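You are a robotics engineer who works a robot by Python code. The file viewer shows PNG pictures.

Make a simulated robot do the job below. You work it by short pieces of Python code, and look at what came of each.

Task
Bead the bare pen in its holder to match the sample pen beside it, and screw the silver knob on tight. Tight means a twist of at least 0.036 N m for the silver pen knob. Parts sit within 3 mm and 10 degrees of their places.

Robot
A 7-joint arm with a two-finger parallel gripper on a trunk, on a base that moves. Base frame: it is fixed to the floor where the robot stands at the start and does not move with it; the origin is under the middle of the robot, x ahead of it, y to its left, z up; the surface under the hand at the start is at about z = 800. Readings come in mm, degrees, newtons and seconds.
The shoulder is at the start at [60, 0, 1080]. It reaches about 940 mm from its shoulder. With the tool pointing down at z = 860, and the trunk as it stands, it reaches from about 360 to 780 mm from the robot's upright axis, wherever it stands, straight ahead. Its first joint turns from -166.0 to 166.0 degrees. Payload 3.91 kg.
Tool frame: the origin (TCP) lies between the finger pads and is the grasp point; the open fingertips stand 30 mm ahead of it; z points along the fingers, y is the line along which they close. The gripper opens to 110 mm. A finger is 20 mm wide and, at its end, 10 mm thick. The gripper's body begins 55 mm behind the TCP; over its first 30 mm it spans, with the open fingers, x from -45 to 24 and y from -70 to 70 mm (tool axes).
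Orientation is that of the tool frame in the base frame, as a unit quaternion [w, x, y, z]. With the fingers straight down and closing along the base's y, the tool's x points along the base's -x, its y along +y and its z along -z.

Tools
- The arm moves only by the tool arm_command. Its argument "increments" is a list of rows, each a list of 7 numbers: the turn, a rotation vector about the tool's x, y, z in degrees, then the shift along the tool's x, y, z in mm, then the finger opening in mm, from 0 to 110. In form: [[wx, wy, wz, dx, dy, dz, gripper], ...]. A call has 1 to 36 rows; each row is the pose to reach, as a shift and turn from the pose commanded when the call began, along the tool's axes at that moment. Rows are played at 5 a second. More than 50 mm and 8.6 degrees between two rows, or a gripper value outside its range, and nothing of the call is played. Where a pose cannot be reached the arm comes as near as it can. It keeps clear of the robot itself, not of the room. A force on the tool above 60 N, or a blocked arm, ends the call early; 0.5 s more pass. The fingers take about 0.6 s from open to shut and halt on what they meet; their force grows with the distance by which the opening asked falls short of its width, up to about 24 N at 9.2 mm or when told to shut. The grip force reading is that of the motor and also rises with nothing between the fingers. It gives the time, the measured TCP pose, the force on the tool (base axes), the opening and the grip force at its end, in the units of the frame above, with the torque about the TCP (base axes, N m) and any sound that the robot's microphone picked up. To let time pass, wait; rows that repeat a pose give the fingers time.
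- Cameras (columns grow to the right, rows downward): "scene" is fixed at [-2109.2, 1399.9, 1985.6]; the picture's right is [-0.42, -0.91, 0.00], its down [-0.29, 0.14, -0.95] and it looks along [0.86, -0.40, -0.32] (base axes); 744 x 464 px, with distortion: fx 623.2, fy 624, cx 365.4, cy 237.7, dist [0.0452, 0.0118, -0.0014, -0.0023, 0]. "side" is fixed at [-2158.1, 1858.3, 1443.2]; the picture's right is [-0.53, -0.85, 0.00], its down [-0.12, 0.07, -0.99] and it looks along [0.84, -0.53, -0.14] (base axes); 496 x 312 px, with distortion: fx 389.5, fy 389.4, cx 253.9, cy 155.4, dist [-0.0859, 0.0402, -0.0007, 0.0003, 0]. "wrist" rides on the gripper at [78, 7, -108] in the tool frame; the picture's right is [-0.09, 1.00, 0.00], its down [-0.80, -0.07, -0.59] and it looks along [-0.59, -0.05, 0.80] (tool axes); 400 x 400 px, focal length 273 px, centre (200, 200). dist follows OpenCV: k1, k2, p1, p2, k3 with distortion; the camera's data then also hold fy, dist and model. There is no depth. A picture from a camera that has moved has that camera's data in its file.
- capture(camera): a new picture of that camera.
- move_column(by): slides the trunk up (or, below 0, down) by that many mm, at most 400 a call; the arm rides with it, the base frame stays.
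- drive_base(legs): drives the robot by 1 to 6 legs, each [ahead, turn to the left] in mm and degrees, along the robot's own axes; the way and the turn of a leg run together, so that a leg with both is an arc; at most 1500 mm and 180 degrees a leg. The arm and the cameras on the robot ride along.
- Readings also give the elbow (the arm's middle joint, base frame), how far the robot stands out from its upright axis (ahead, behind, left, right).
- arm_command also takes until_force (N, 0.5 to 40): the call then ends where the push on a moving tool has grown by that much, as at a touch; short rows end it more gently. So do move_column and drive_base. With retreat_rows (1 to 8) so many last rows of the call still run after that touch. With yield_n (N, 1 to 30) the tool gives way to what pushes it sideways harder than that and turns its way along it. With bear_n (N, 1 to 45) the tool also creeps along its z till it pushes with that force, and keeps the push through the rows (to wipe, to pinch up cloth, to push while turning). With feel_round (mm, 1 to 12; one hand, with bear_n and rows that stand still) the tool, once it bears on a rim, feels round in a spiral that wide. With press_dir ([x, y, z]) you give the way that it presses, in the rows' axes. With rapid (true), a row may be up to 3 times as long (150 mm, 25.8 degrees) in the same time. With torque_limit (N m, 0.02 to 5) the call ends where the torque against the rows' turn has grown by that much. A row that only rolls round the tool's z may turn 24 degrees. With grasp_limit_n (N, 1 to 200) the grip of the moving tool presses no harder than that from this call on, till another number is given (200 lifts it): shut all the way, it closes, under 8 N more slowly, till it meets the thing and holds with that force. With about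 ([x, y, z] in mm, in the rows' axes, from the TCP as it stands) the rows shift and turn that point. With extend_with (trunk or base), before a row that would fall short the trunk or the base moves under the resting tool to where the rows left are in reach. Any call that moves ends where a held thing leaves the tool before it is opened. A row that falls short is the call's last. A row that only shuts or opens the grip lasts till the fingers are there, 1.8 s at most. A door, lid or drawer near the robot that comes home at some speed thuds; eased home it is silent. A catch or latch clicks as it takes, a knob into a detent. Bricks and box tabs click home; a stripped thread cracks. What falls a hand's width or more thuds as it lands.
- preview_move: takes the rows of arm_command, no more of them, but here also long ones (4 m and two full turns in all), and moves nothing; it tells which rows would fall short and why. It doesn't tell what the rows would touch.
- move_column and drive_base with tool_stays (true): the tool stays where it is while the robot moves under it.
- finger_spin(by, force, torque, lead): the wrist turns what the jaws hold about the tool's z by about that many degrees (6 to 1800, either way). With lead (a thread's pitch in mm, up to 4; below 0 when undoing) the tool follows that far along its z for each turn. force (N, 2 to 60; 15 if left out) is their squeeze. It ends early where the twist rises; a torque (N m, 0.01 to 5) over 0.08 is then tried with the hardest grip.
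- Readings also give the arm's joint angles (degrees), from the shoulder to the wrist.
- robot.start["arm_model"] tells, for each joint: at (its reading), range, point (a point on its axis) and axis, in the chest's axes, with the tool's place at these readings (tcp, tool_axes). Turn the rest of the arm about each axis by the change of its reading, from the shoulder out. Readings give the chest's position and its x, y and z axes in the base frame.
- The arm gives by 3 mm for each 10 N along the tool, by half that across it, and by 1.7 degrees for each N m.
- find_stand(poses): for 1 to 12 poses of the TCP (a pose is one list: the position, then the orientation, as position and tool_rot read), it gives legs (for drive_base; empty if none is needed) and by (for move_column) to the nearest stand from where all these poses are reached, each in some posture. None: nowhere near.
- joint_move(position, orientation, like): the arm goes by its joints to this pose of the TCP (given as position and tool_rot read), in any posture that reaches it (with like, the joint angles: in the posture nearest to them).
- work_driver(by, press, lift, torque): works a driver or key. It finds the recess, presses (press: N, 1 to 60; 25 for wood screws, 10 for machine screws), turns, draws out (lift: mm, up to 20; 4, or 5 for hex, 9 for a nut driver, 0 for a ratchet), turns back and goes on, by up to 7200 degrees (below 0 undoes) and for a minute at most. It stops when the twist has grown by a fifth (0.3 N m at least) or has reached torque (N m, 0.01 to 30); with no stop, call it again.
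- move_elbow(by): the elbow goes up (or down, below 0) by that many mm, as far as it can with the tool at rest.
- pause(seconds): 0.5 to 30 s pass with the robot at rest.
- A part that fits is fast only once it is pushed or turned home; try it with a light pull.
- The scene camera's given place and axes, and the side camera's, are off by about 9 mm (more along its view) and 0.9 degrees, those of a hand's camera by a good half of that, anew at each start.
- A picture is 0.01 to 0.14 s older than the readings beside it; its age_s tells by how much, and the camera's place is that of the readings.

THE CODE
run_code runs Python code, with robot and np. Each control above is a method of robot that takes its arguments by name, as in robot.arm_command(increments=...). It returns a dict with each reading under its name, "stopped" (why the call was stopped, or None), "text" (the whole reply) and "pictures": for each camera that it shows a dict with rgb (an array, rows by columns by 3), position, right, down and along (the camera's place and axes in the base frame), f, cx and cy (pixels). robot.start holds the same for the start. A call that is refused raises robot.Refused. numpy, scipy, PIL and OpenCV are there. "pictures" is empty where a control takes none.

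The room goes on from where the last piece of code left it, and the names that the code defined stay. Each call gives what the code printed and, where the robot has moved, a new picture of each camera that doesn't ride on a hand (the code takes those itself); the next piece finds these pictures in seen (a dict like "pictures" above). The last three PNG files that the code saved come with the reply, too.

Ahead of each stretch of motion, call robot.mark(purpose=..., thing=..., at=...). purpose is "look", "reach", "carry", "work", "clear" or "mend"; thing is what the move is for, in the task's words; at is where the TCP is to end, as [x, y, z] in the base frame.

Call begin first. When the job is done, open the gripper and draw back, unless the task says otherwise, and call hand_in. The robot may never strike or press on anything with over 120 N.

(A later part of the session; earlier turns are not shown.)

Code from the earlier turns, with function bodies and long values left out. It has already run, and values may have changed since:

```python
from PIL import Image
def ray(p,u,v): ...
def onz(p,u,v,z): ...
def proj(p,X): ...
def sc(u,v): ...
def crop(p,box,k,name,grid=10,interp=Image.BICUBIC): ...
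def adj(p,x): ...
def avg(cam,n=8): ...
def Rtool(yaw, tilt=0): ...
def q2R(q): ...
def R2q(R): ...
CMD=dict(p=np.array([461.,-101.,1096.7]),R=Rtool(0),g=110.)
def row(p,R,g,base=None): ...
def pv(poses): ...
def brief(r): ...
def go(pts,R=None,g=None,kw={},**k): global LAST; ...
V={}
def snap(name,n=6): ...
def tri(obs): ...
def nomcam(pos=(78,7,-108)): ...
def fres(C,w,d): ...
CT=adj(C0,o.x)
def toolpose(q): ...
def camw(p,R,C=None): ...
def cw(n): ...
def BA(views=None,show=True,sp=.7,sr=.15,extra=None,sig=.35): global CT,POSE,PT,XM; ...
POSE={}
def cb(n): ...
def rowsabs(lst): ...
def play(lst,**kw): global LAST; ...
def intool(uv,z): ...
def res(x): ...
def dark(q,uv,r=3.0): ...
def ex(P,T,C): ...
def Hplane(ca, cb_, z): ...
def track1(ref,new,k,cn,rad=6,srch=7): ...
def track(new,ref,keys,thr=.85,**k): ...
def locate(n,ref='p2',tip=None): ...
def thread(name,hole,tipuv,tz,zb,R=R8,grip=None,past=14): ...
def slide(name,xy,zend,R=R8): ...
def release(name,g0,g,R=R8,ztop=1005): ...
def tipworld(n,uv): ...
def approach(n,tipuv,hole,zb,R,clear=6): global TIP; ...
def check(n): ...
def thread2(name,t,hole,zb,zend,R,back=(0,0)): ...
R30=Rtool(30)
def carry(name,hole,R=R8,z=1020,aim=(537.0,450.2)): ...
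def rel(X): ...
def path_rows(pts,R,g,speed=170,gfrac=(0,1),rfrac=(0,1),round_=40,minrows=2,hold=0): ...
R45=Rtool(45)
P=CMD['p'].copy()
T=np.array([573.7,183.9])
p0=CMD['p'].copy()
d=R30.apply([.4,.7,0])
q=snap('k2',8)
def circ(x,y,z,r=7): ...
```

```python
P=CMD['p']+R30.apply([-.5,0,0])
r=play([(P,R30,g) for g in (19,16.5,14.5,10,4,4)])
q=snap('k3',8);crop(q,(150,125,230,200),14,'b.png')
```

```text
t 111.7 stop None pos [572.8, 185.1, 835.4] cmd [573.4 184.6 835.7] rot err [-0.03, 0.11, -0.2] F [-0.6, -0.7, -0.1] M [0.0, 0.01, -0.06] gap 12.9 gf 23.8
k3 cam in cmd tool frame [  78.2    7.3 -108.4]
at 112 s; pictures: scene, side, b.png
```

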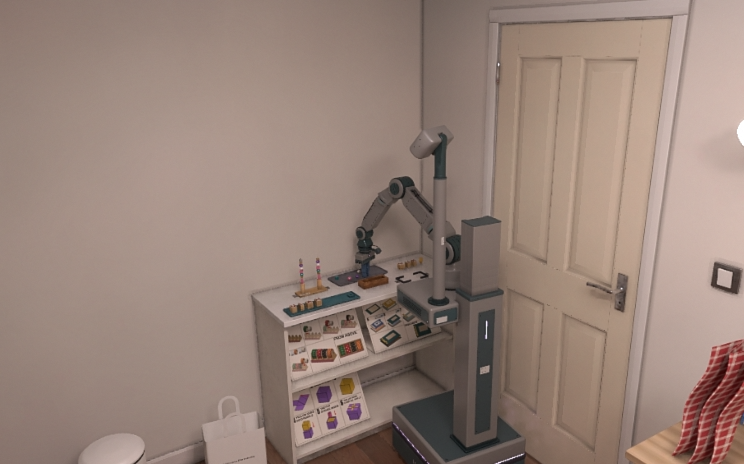

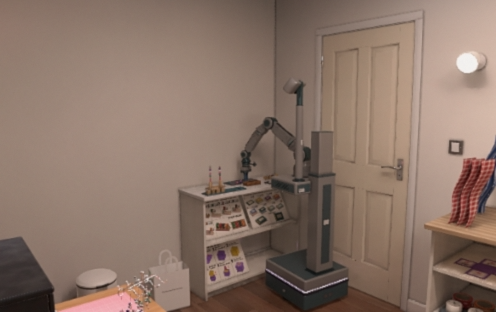

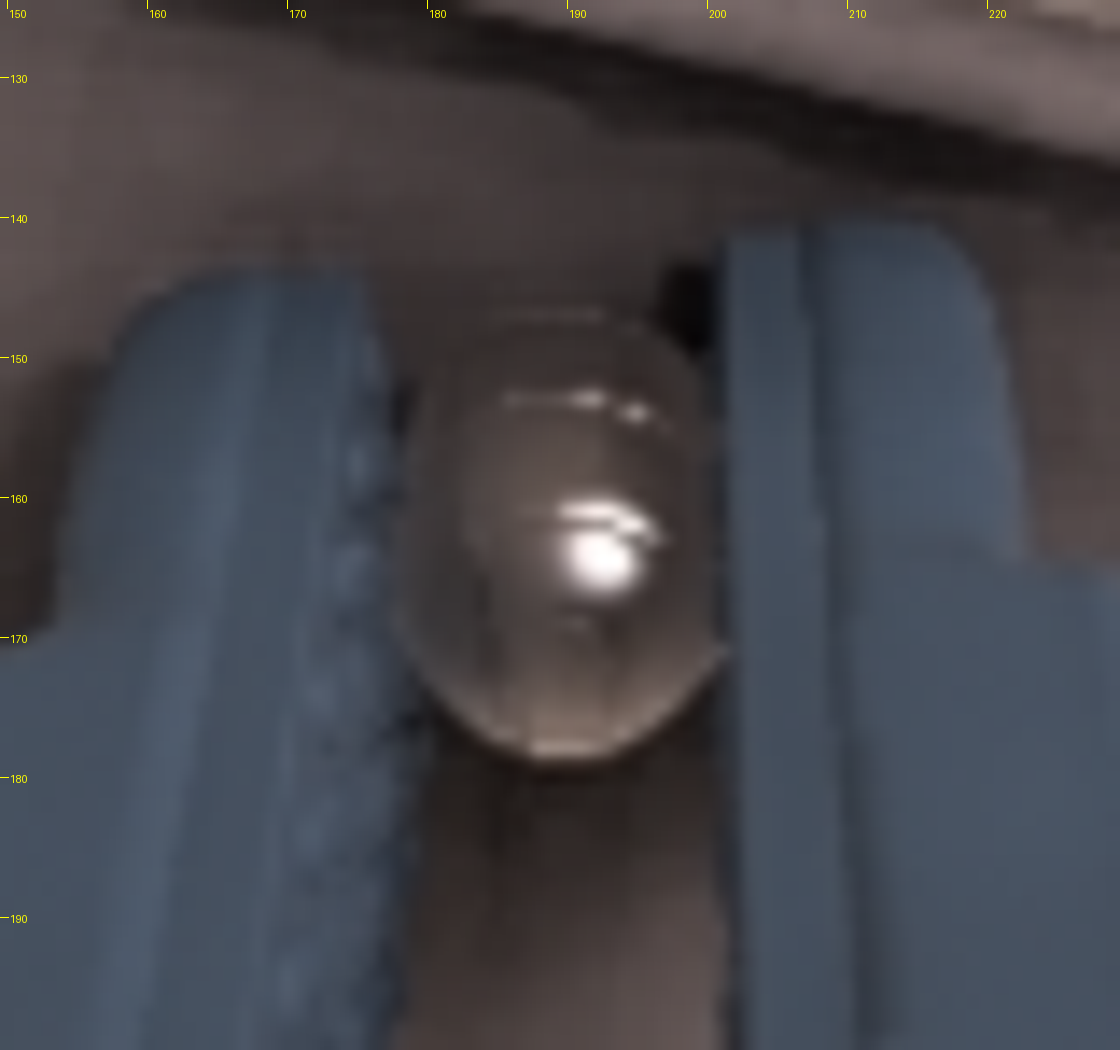

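```python
carry('silver knob',(-.5,0),R=R30,z=1024,aim=(537.5,451.0))
q=snap('k4',8);crop(q,(140,70,260,190),9,'b.png');locate('k4')
```

```text
t 114.9 stop None pos [536.3, 450.5, 1023.2] cmd [ 537.1  450.8 1024. ] rot err [-0.14, 0.08, -0.2] F [-0.6, -0.4, -0.7] M [-0.04, 0.01, -0.01] gap 12.9 gf 23.8
k4 cam in cmd tool frame [  78.3    7.4 -109.5]
k4 ['scrA', 'scrB', 'lab1', 'lab2', 'lab3', 'lab4', 'plB'] pose-cmd [-0.6 -0.3 -0.5] rms 0.5 tip in tool [0.91, -1.56, 57.11] px [188.2 137.4]
at 115 s; pictures: scene, side, b.png
```

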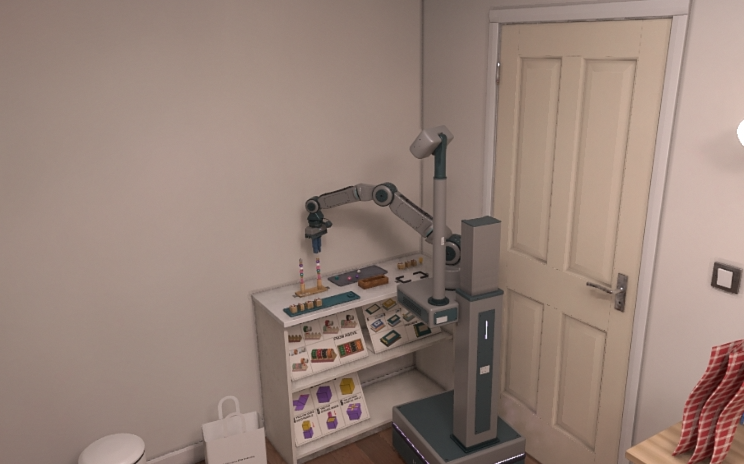

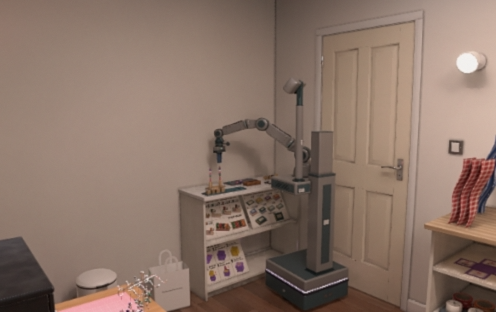

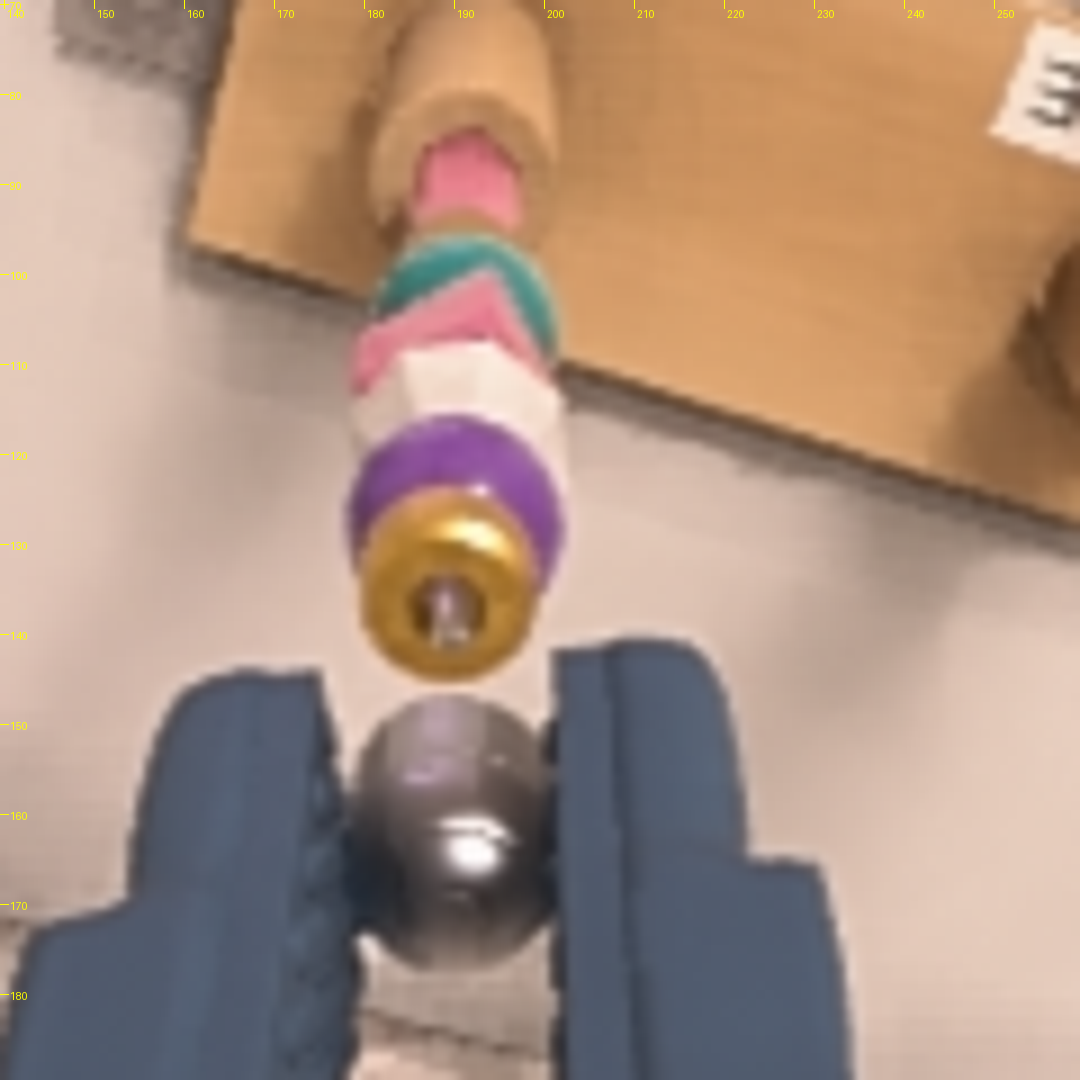

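```python
approach('k4',(189.9,139.4),(-.7,0),32.8,R30,clear=4)
t=check('k5')
```

```text
tip world [537.2 450.2 966.4]
tip tool [-0.6 -0.6 57.1]
t 116.4 stop None pos [536.9, 450.1, 1001.9] cmd [ 537.2  450.2 1003.7] rot err [-0.03, 0.11, -0.2] F [0.3, 0.9, 0.5] M [0.0, -0.02, 0.03] gap 12.9 gf 23.9
k5 cam in cmd tool frame [  77.5    8.  -107.6]
k5 ['scrA', 'scrB', 'lab1', 'lab2', 'lab3', 'lab4', 'plB'] pose-cmd [-0.   0.  -0.5] rms 0.35 tip in tool [1.44, -1.0, 36.85] px [188.2 150.6]
TIP in tool [-0.05, -0.01, 36.85] rod px [array([190.1, 152.7]), array([190.4, 145.4]), array([190.6, 138.7])]
at 116 s; pictures: scene, side, b.png
```

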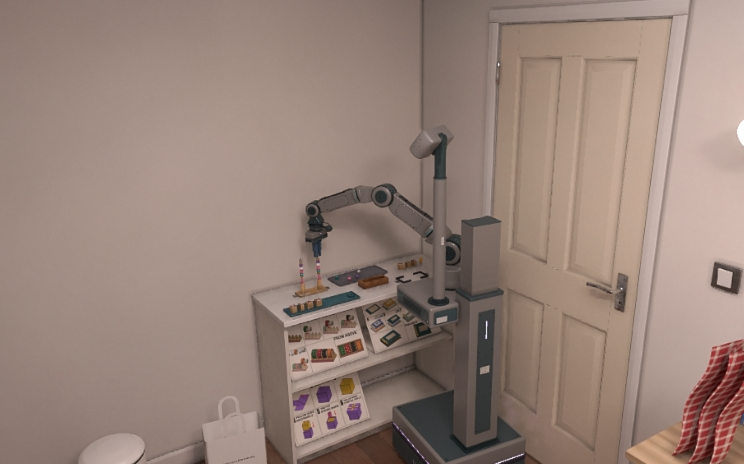

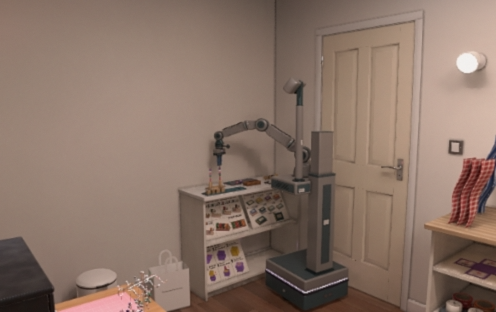

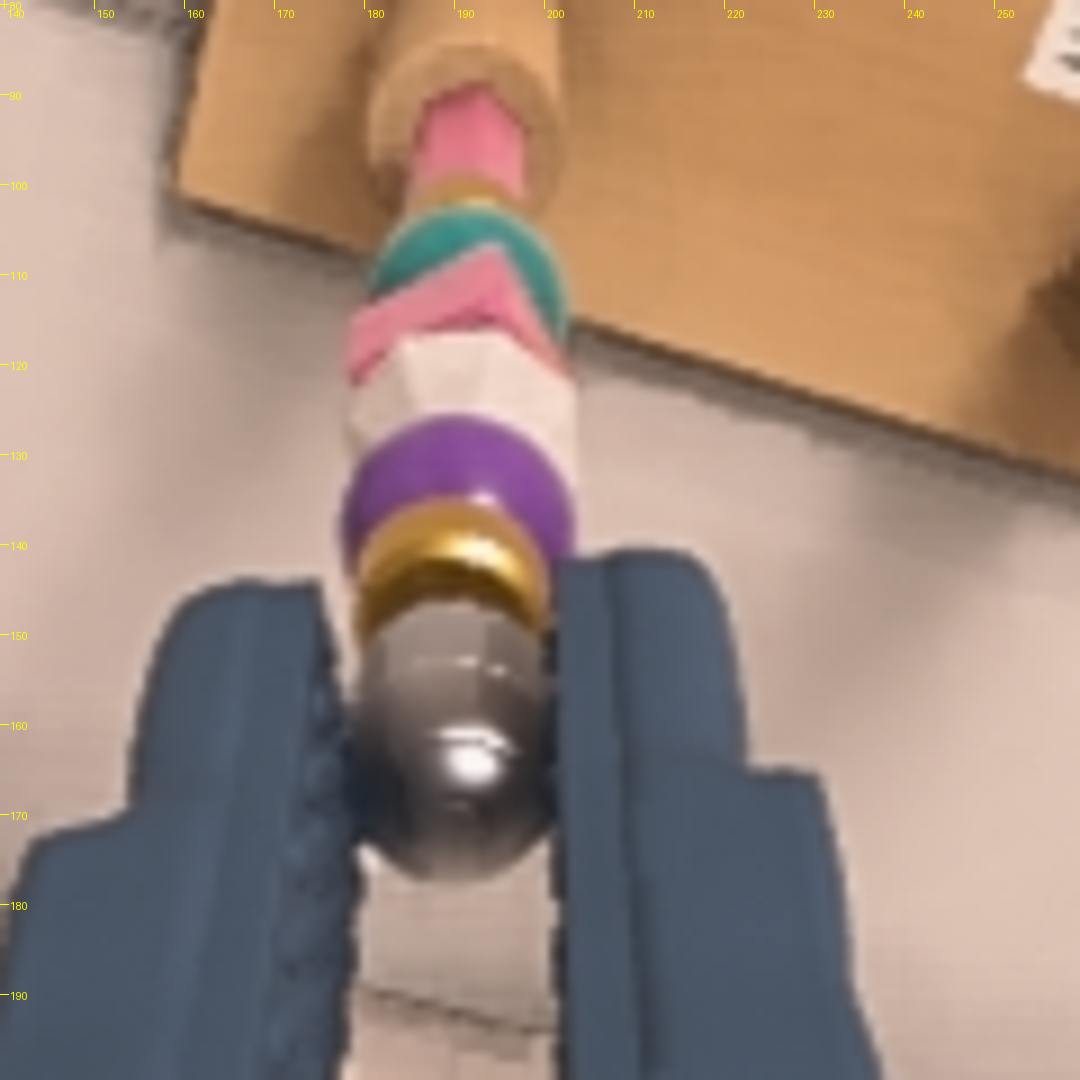

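```python
robot.mark(purpose='carry',thing='silver knob onto the rod of the bare pen',at=[536.8,450,997])
p0=CMD['p'].copy();d=R30.apply([.5,0,0])
zs=[1003,1002,1001.2]+list(np.arange(1000.5,992.4,-.6))
r=play([(np.r_[(p0+d)[:2],z],R30,4) for z in zs],until_force=2.5)
if r['stopped']: CMD['p'][:2]=(p0+d)[:2]
V_=snap('k6',8);crop(V_,(140,100,240,200),11,'b.png');locate('k6');print(POSE['k6'][0])
```

```text
time_s: 120.0
position: [536.3, 449.6, 997.0]
tool_rot: [0.0, -0.257, 0.966, 0.0]
contact_force: [0.1, 0.4, 0.3]
moment: [-0.03, -0.07, -0.01]
finger_gap: 12.9
grasp_force: 23.8
joint angles: [-39.5, 50.3, 7.6, 61.3, -6.3, 68.9, 16.9]
elbow: [299.1, 207.5, 1292.0]
joints allow a turn about the tool's z of: [180.0, -210.0]
trunk travel left (down, up): [-525.0, 85.0]
robot x, y, heading: [1.1, -1.8, 0.2]
stands out: [592.0, 250.0, 510.0, 258.0]
chest position: [-0.2, 0.7, 1078.4]
chest axes: [[1.0, 0.0, 0.0], [0.0, 1.0, -0.0002], [0.0, 0.0002, 1.0]]
stopped in row 16: the force on the tool changed by as much as was asked; the commanded pose now lies on the row's line, as far along as the tool got
t 120.0 stop stopped in row 16: the force on the tool changed by as much as was asked; the commanded pose now lies on the row's line, as far along as the tool got pos [536.3, 449.6, 997.0] cmd [536.3 449.6 997. ] rot err [0.0, 0.0, -0.2] F [0.1, 0.4, 0.3] M [-0.03, -0.07, -0.01] gap 12.9 gf 23.8
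k6 cam in cmd tool frame [  77.4    7.  -108.2]
k6 ['scrA', 'scrB', 'lab1', 'lab2', 'lab3', 'lab4', 'plB'] pose-cmd [ 0.  -0.3 -0.4] rms 0.4 tip in tool [0.83, -0.65, 30.24] px [188.6 156.7]
[536.8 449.6 996.6]
at 120 s; pictures: scene, side, b.png
```

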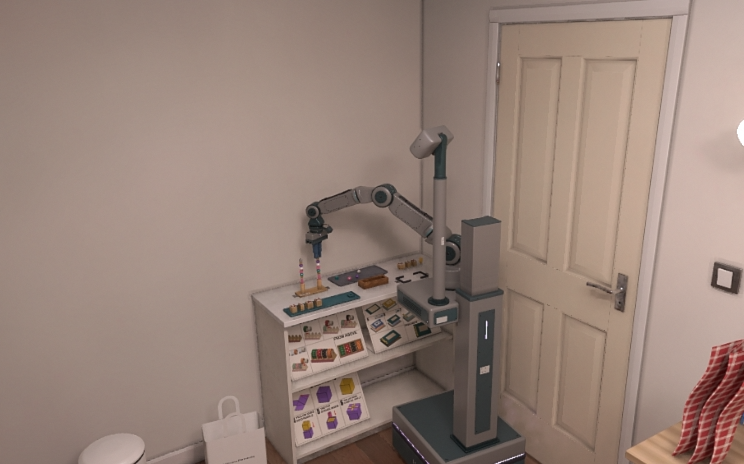

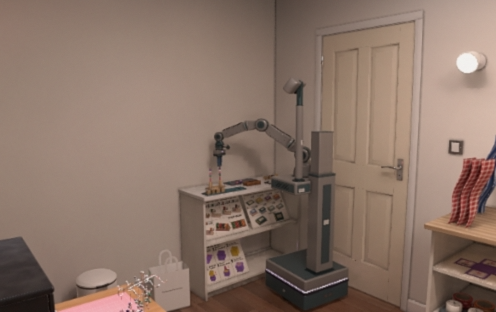

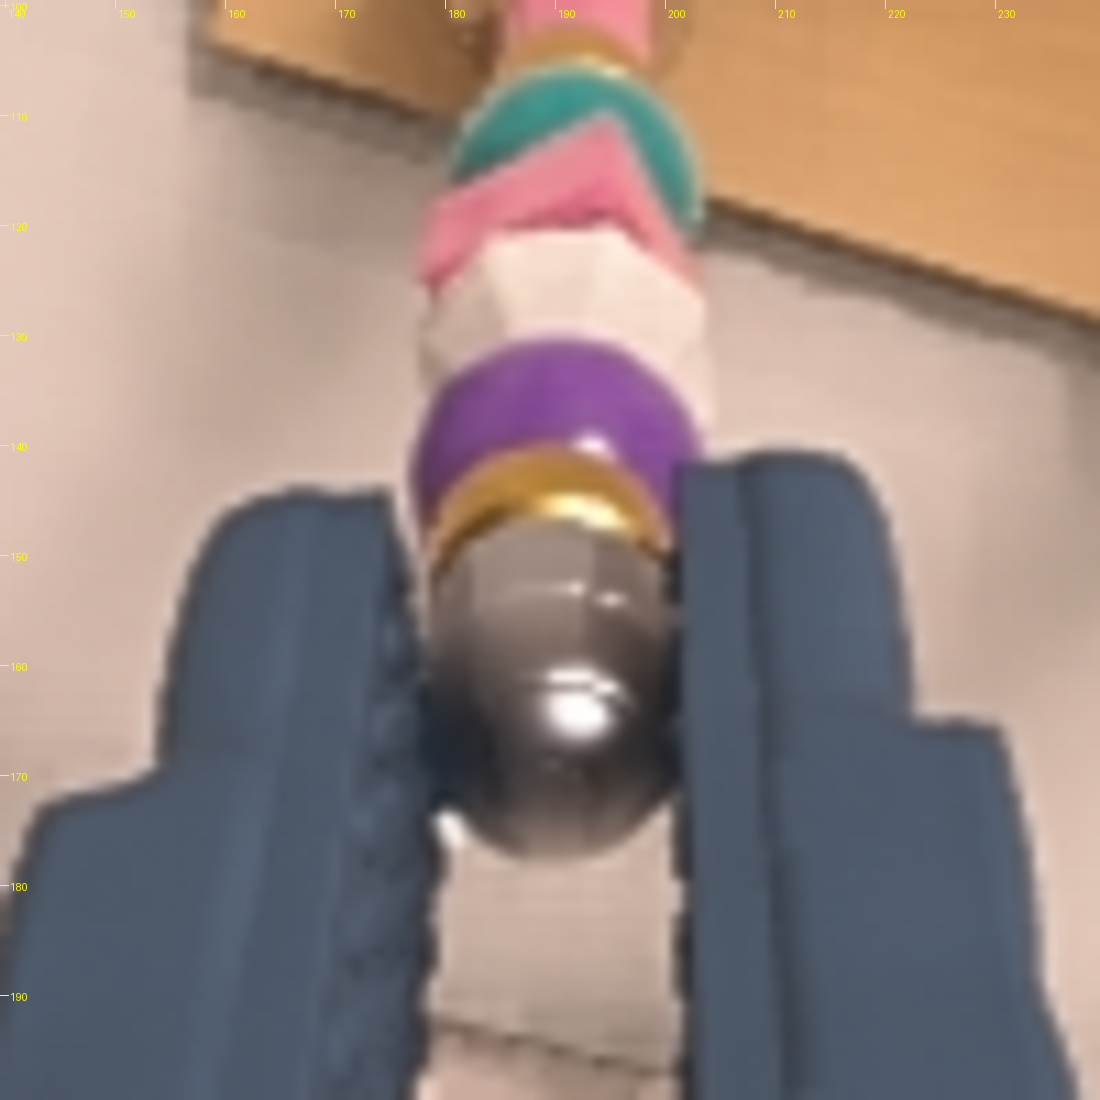

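```python
robot.mark(purpose='work',thing='screw the silver knob on',at=[536.8,449.8,995])
r=robot.finger_spin(by=540,force=15,torque=0.06,lead=1.0);LAST=r;print(r['text'])
def sync(r):
    R=q2R(r['tool_rot']);f=R.apply([-1,0,0]);yaw=np.degrees(np.arctan2(f[1],f[0]))
    CMD.update(p=np.array(r['position'],float),R=Rtool(yaw),g=r['finger_gap']);print('yaw',yaw)
sync(r)
q=snap('k7',8);crop(q,(140,100,240,200),11,'b.png');crop(q,(0,0,400,240),4,'a.png',grid=20)
```

```text
time_s: 153.4
position: [537.8, 449.7, 995.8]
tool_rot: [-0.001, -0.254, 0.967, -0.004]
contact_force: [-0.6, 0.0, 1.1]
mean force: [0.06, -0.08, 0.19]
moment: [-0.01, 0.03, 0.0]
finger_gap: 22.2
grasp_force: 0.0
joint angles: [-39.6, 50.6, 7.7, 61.0, -6.7, 69.0, 17.6]
elbow: [299.6, 205.3, 1293.2]
trunk travel left (down, up): [-525.0, 85.0]
robot x, y, heading: [1.1, -1.8, 0.2]
stands out: [592.0, 250.0, 511.0, 258.0]
chest position: [-0.1, 0.8, 1078.4]
chest axes: [[1.0, 0.0, -0.0001], [0.0, 1.0, -0.0002], [0.0001, 0.0002, 1.0]]
fingers rolled: 540.0
strokes: 5
yaw 29.433800420437187
k7 cam in cmd tool frame [  77.1    8.6 -108.6]
at 153 s; pictures: scene, side, b.png, a.png
```

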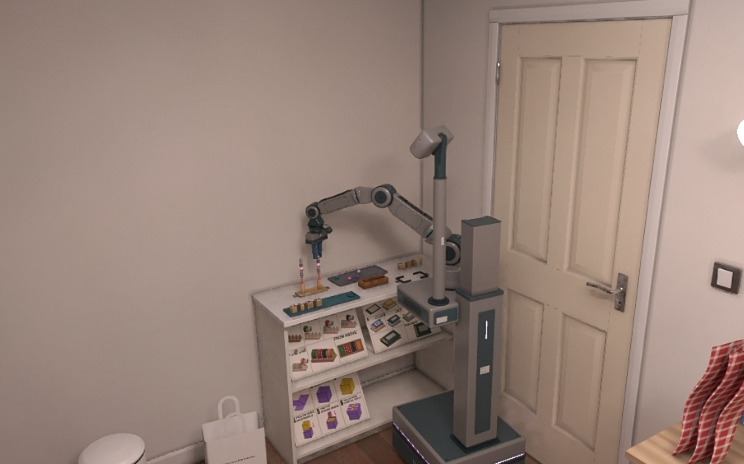

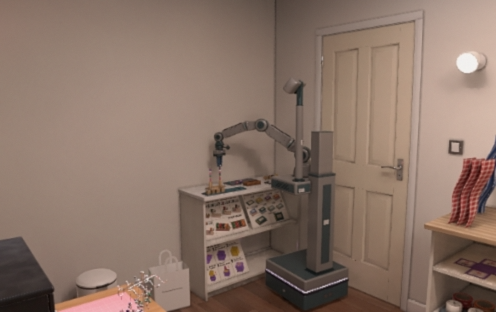

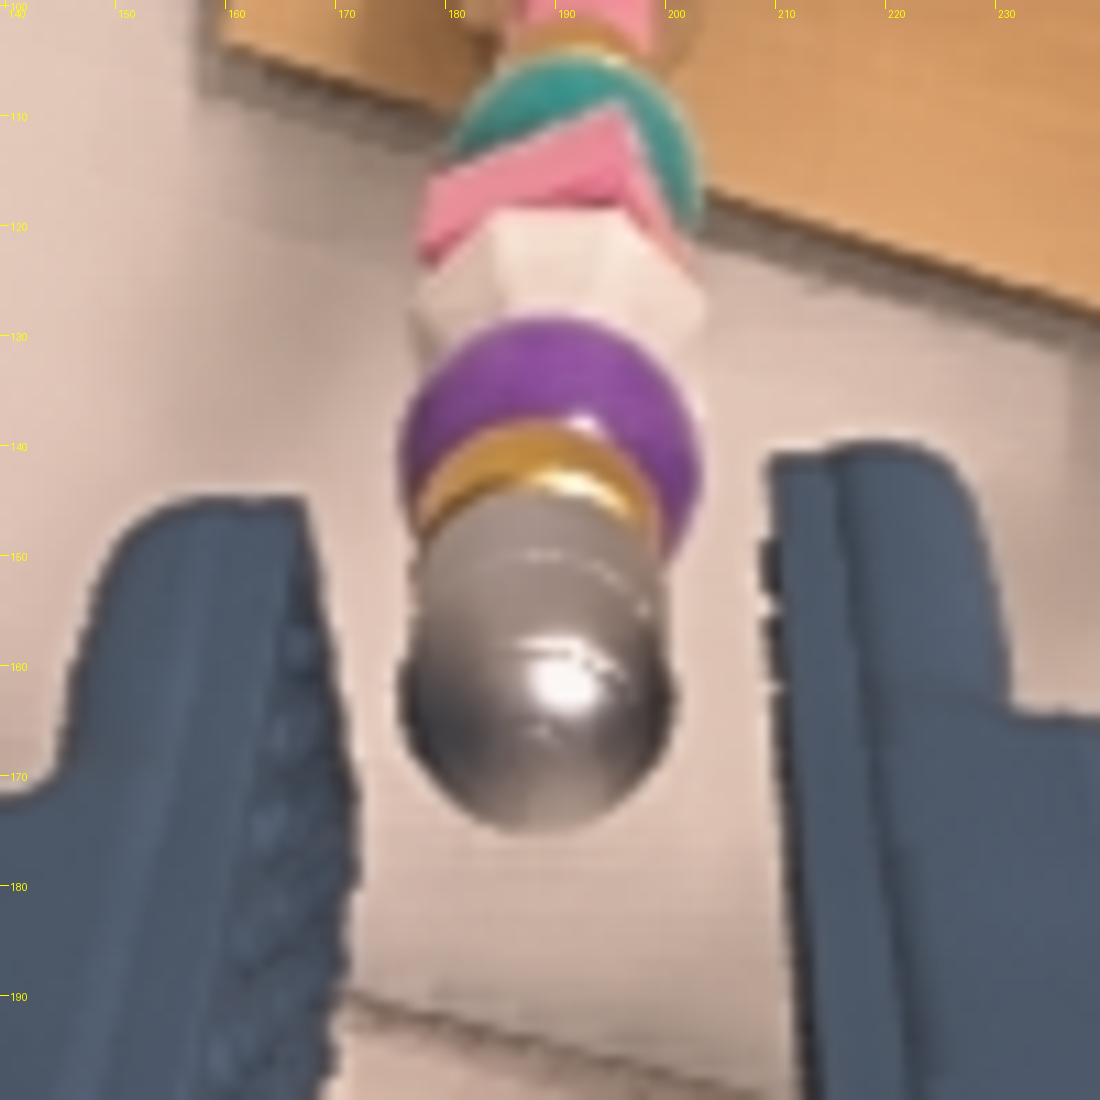

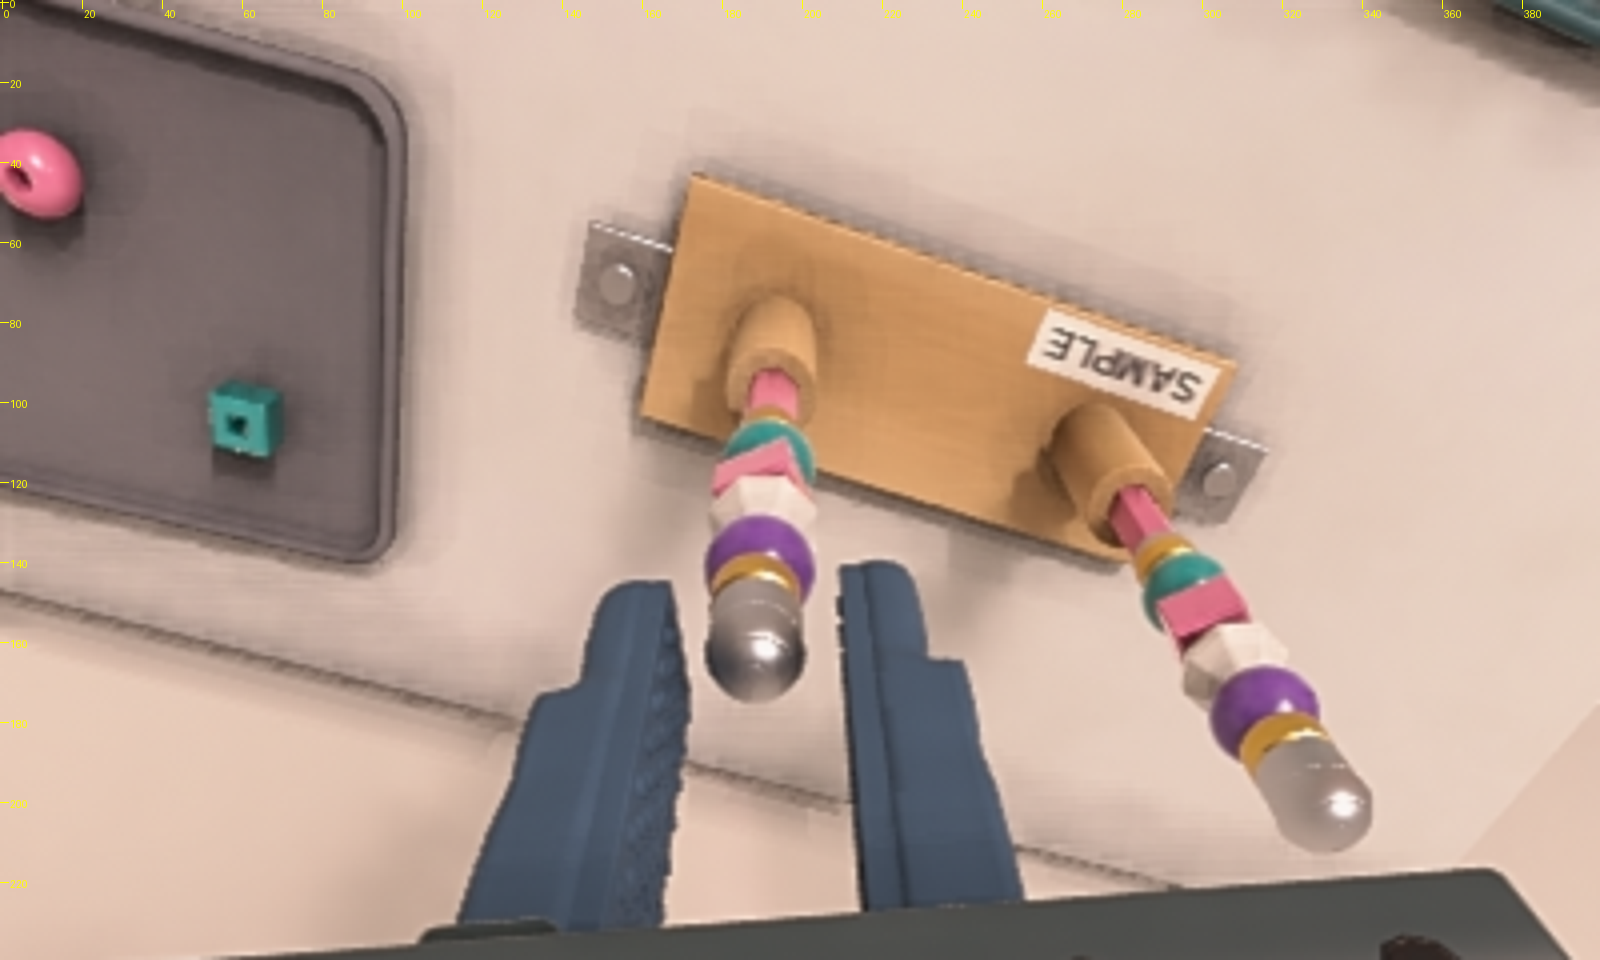

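```python
robot.mark(purpose='work',thing='screw the silver knob tight',at=[536.8,449.8,993.5])
r=robot.finger_spin(by=900,force=15,torque=0.06,lead=1.0);LAST=r;print(r['text'])
sync(r)
q=snap('k8',8);crop(q,(140,100,240,200),11,'b.png');crop(q,(0,0,400,240),4,'a.png',grid=20)
```

```text
time_s: 205.5
position: [537.2, 451.8, 992.2]
tool_rot: [0.0, -0.249, 0.968, -0.003]
contact_force: [-0.4, -0.3, 0.4]
mean force: [-0.29, -0.26, 0.14]
moment: [-0.02, -0.02, -0.04]
finger_gap: 22.2
grasp_force: 0.1
joint angles: [-39.8, 50.8, 7.5, 60.9, -6.6, 68.9, 18.2]
elbow: [300.1, 207.8, 1289.9]
trunk travel left (down, up): [-525.0, 85.0]
robot x, y, heading: [1.1, -1.8, 0.2]
stands out: [592.0, 250.0, 513.0, 258.0]
chest position: [-0.1, 0.8, 1078.4]
chest axes: [[1.0, 0.0001, -0.0001], [-0.0001, 1.0, -0.0003], [0.0001, 0.0003, 1.0]]
fingers rolled: 900.0
strokes: 7
yaw 28.850814497282865
k8 cam in cmd tool frame [  77.8    7.7 -110. ]
at 206 s; pictures: scene, side, b.png, a.png
```

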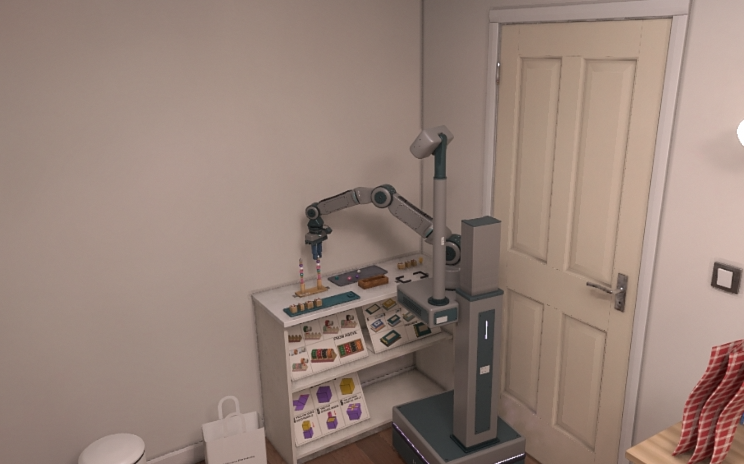

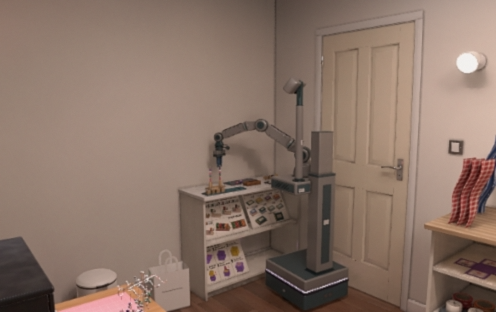

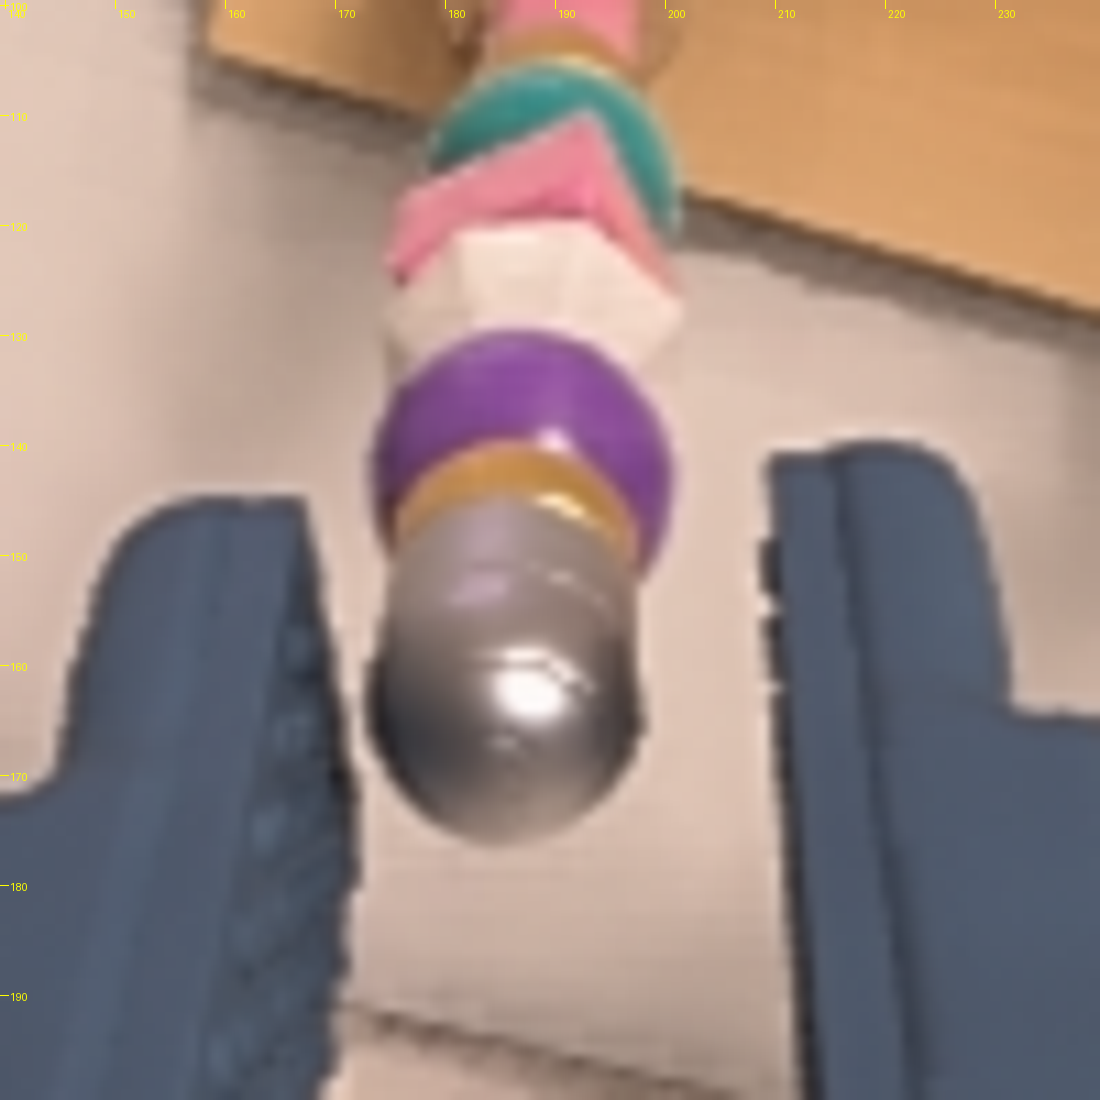

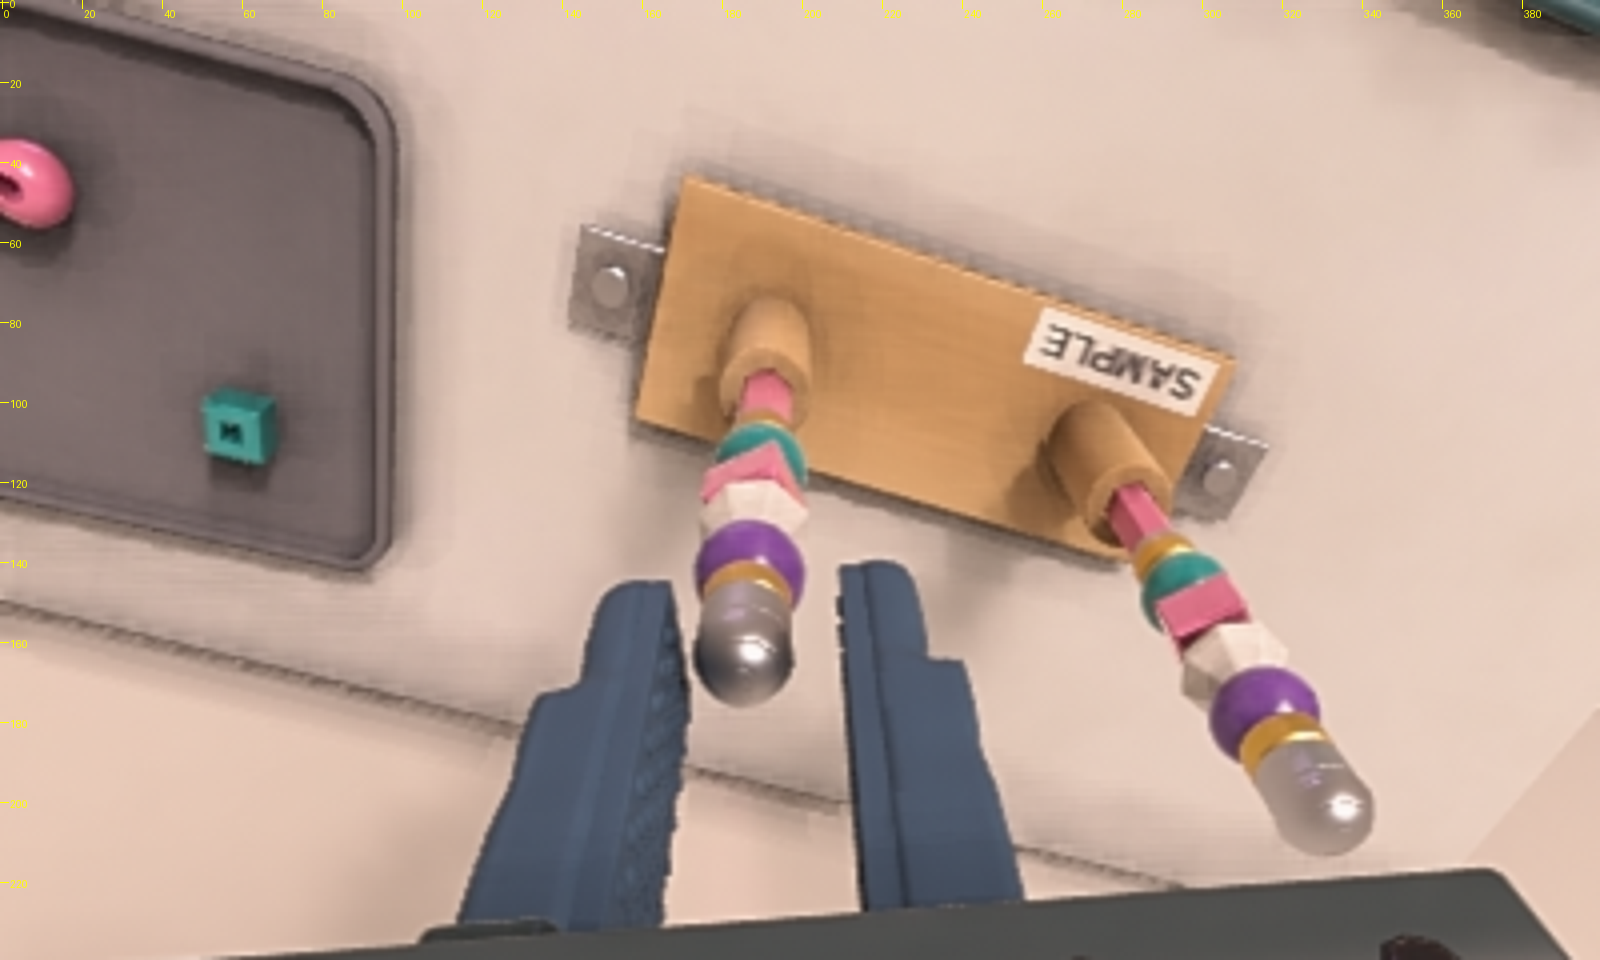

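```python
for n in('k7','k8'): locate(n);print(POSE[n][0],(POSE[n][1]*Rtool(29).inv()).as_rotvec(degrees=True).round(2).tolist())
for n,uv in(('k6',(189.6,165.2)),('k7',(188.4,162.8)),('k8',(185.4,163.9))):
    print(n,'dome at z=972/974',onz(cb(n),*uv,972),onz(cb(n),*uv,974))
ims=[crop(V[n],(170,125,210,180),10,None) for n in('k6','k7','k8')]+[crop(V['k8'],(305,165,345,220),10,None)]
o=Image.new('RGB',(1600,550));[o.paste(im,(400*i,0)) for i,im in enumerate(ims)];o.save('a.png')
for n,u in(('k6',189.5),('k7',188.8),('k8',186.2)):
    f=V[n]['f32'];vs=np.arange(134,150);col=np.array([f[v,int(u)-1:int(u)+2].mean(0) for v in vs])
    print(n,[(int(v),int(c[0]-c[2])) for v,c in zip(vs,col)])
SA2=avg('scene',16);crop(SA2,(292,245,332,290),24,'b.png')
```

```text
k7 ['scrA', 'scrB', 'lab1', 'lab2', 'lab3', 'lab4', 'plB'] pose-cmd [-0.2  0.2 -0.7] rms 0.45 tip in tool [1.65, -0.38, 28.76] px [188.9 156.6]
[537.6 449.9 995.1] [-0.38, -0.02, 0.48]
k8 ['scrA', 'scrB', 'lab1', 'lab2', 'lab3', 'lab4', 'plB'] pose-cmd [ 0.  -0.7  0.5] rms 0.34 tip in tool [1.9, -1.71, 26.37] px [186.4 158.4]
[537.2 451.1 992.7] [-0.35, -0.06, -0.1]
k6 dome at z=972/974 [538.4 450.1 972. ] [537.3 449.7 974. ]
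k7 dome at z=972/974 [537.3 448.8 972. ] [536.2 448.4 974. ]
k8 dome at z=972/974 [536.9 448.3 972. ] [535.8 448.  974. ]
k6 [(134, -13), (135, -14), (136, -14), (137, -14), (138, -9), (139, 7), (140, 44), (141, 86), (142, 111), (143, 119), (144, 121), (145, 116), (146, 94), (147, 60), (148, 36), (149, 29)]
k7 [(134, -14), (135, -14), (136, -8), (137, 15), (138, 59), (139, 99), (140, 120), (141, 126), (142, 121), (143, 99), (144, 68), (145, 41), (146, 30), (147, 27), (148, 27), (149, 27)]
k8 [(134, -14), (135, -14), (136, -14), (137, -13), (138, -5), (139, 21), (140, 65), (141, 103), (142, 119), (143, 114), (144, 89), (145, 54), (146, 30), (147, 22), (148, 21), (149, 22)]
at 206 s; pictures: a.png, b.png
```

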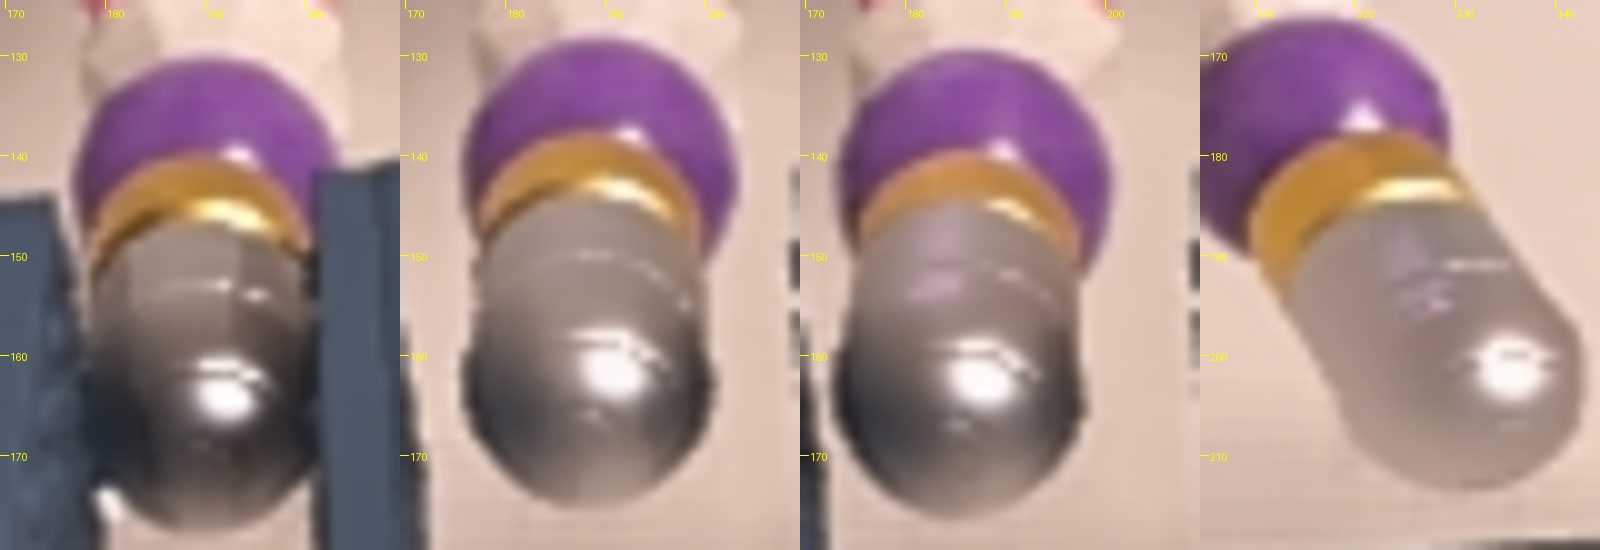

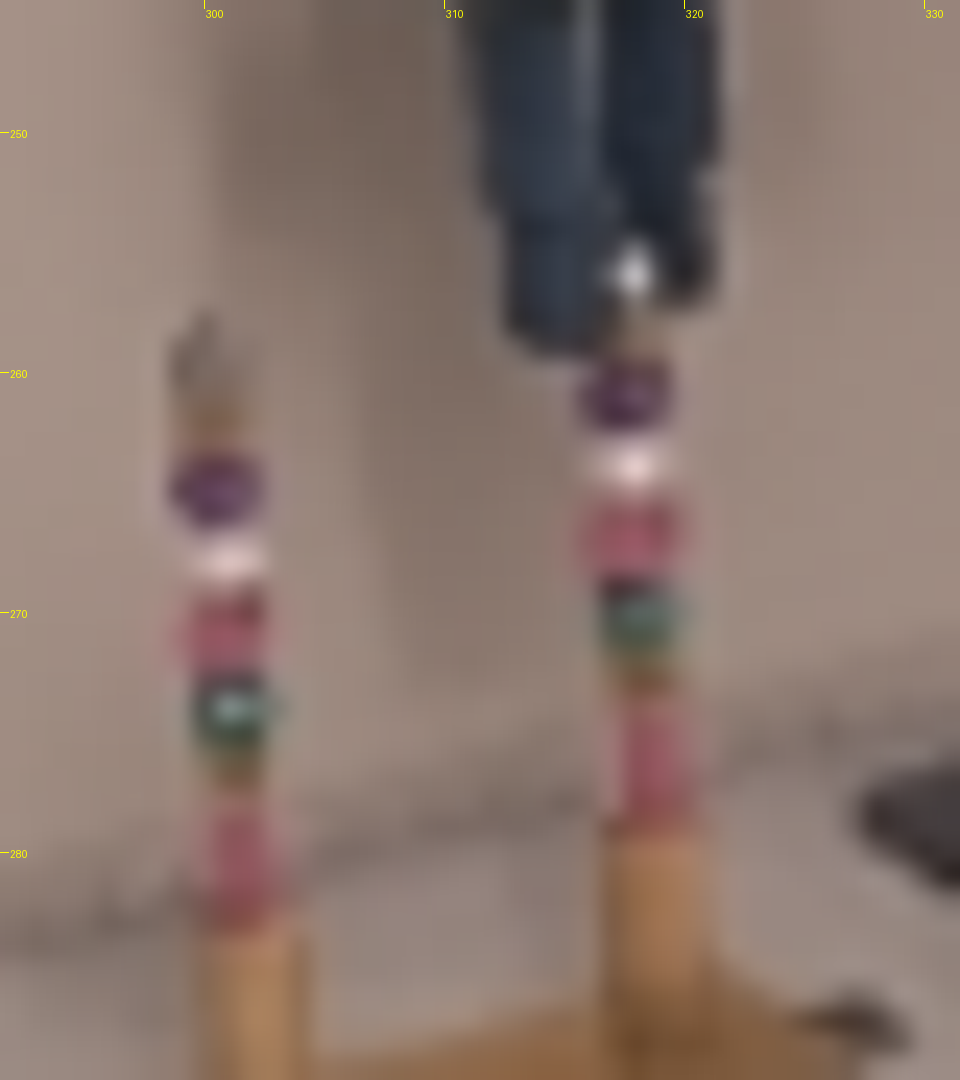

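```python
robot.mark(purpose='work',thing='screw the silver knob tight',at=[536.8,449.4,992.8])
inc=[0,0,0,.8,-1.7,-.7,22.2]
r=robot.arm_command(increments=[inc,inc]);print(r['position'],r['finger_gap'])
r=robot.finger_spin(by=1440,force=15,torque=0.06,lead=0.5);LAST=r;print(r['text'])
sync(r)
q=snap('k9',8);crop(q,(140,100,240,200),11,'b.png');crop(q,(0,0,400,240),4,'a.png',grid=20)
```

```text
[537.0, 449.2, 993.6] 22.2
time_s: 273.9
position: [535.8, 448.5, 993.2]
tool_rot: [0.0, -0.278, 0.961, -0.006]
contact_force: [0.1, -0.3, 0.5]
mean force: [-0.09, -0.07, 0.03]
moment: [0.02, -0.04, -0.01]
finger_gap: 21.8
grasp_force: 0.1
joint angles: [-39.5, 50.3, 7.9, 62.1, -7.1, 68.3, 15.1]
elbow: [302.0, 205.0, 1294.2]
trunk travel left (down, up): [-525.0, 85.0]
robot x, y, heading: [1.1, -1.8, 0.2]
stands out: [590.0, 250.0, 510.0, 258.0]
chest position: [-0.1, 0.7, 1078.4]
chest axes: [[1.0, 0.0, -0.0001], [0.0, 1.0, -0.0002], [0.0001, 0.0002, 1.0]]
fingers rolled: 952.0
strokes: 8
yaw 32.267308893107355
k9 cam in cmd tool frame [  77.9    9.3 -108.8]
at 274 s; pictures: scene, side, b.png, a.png
```

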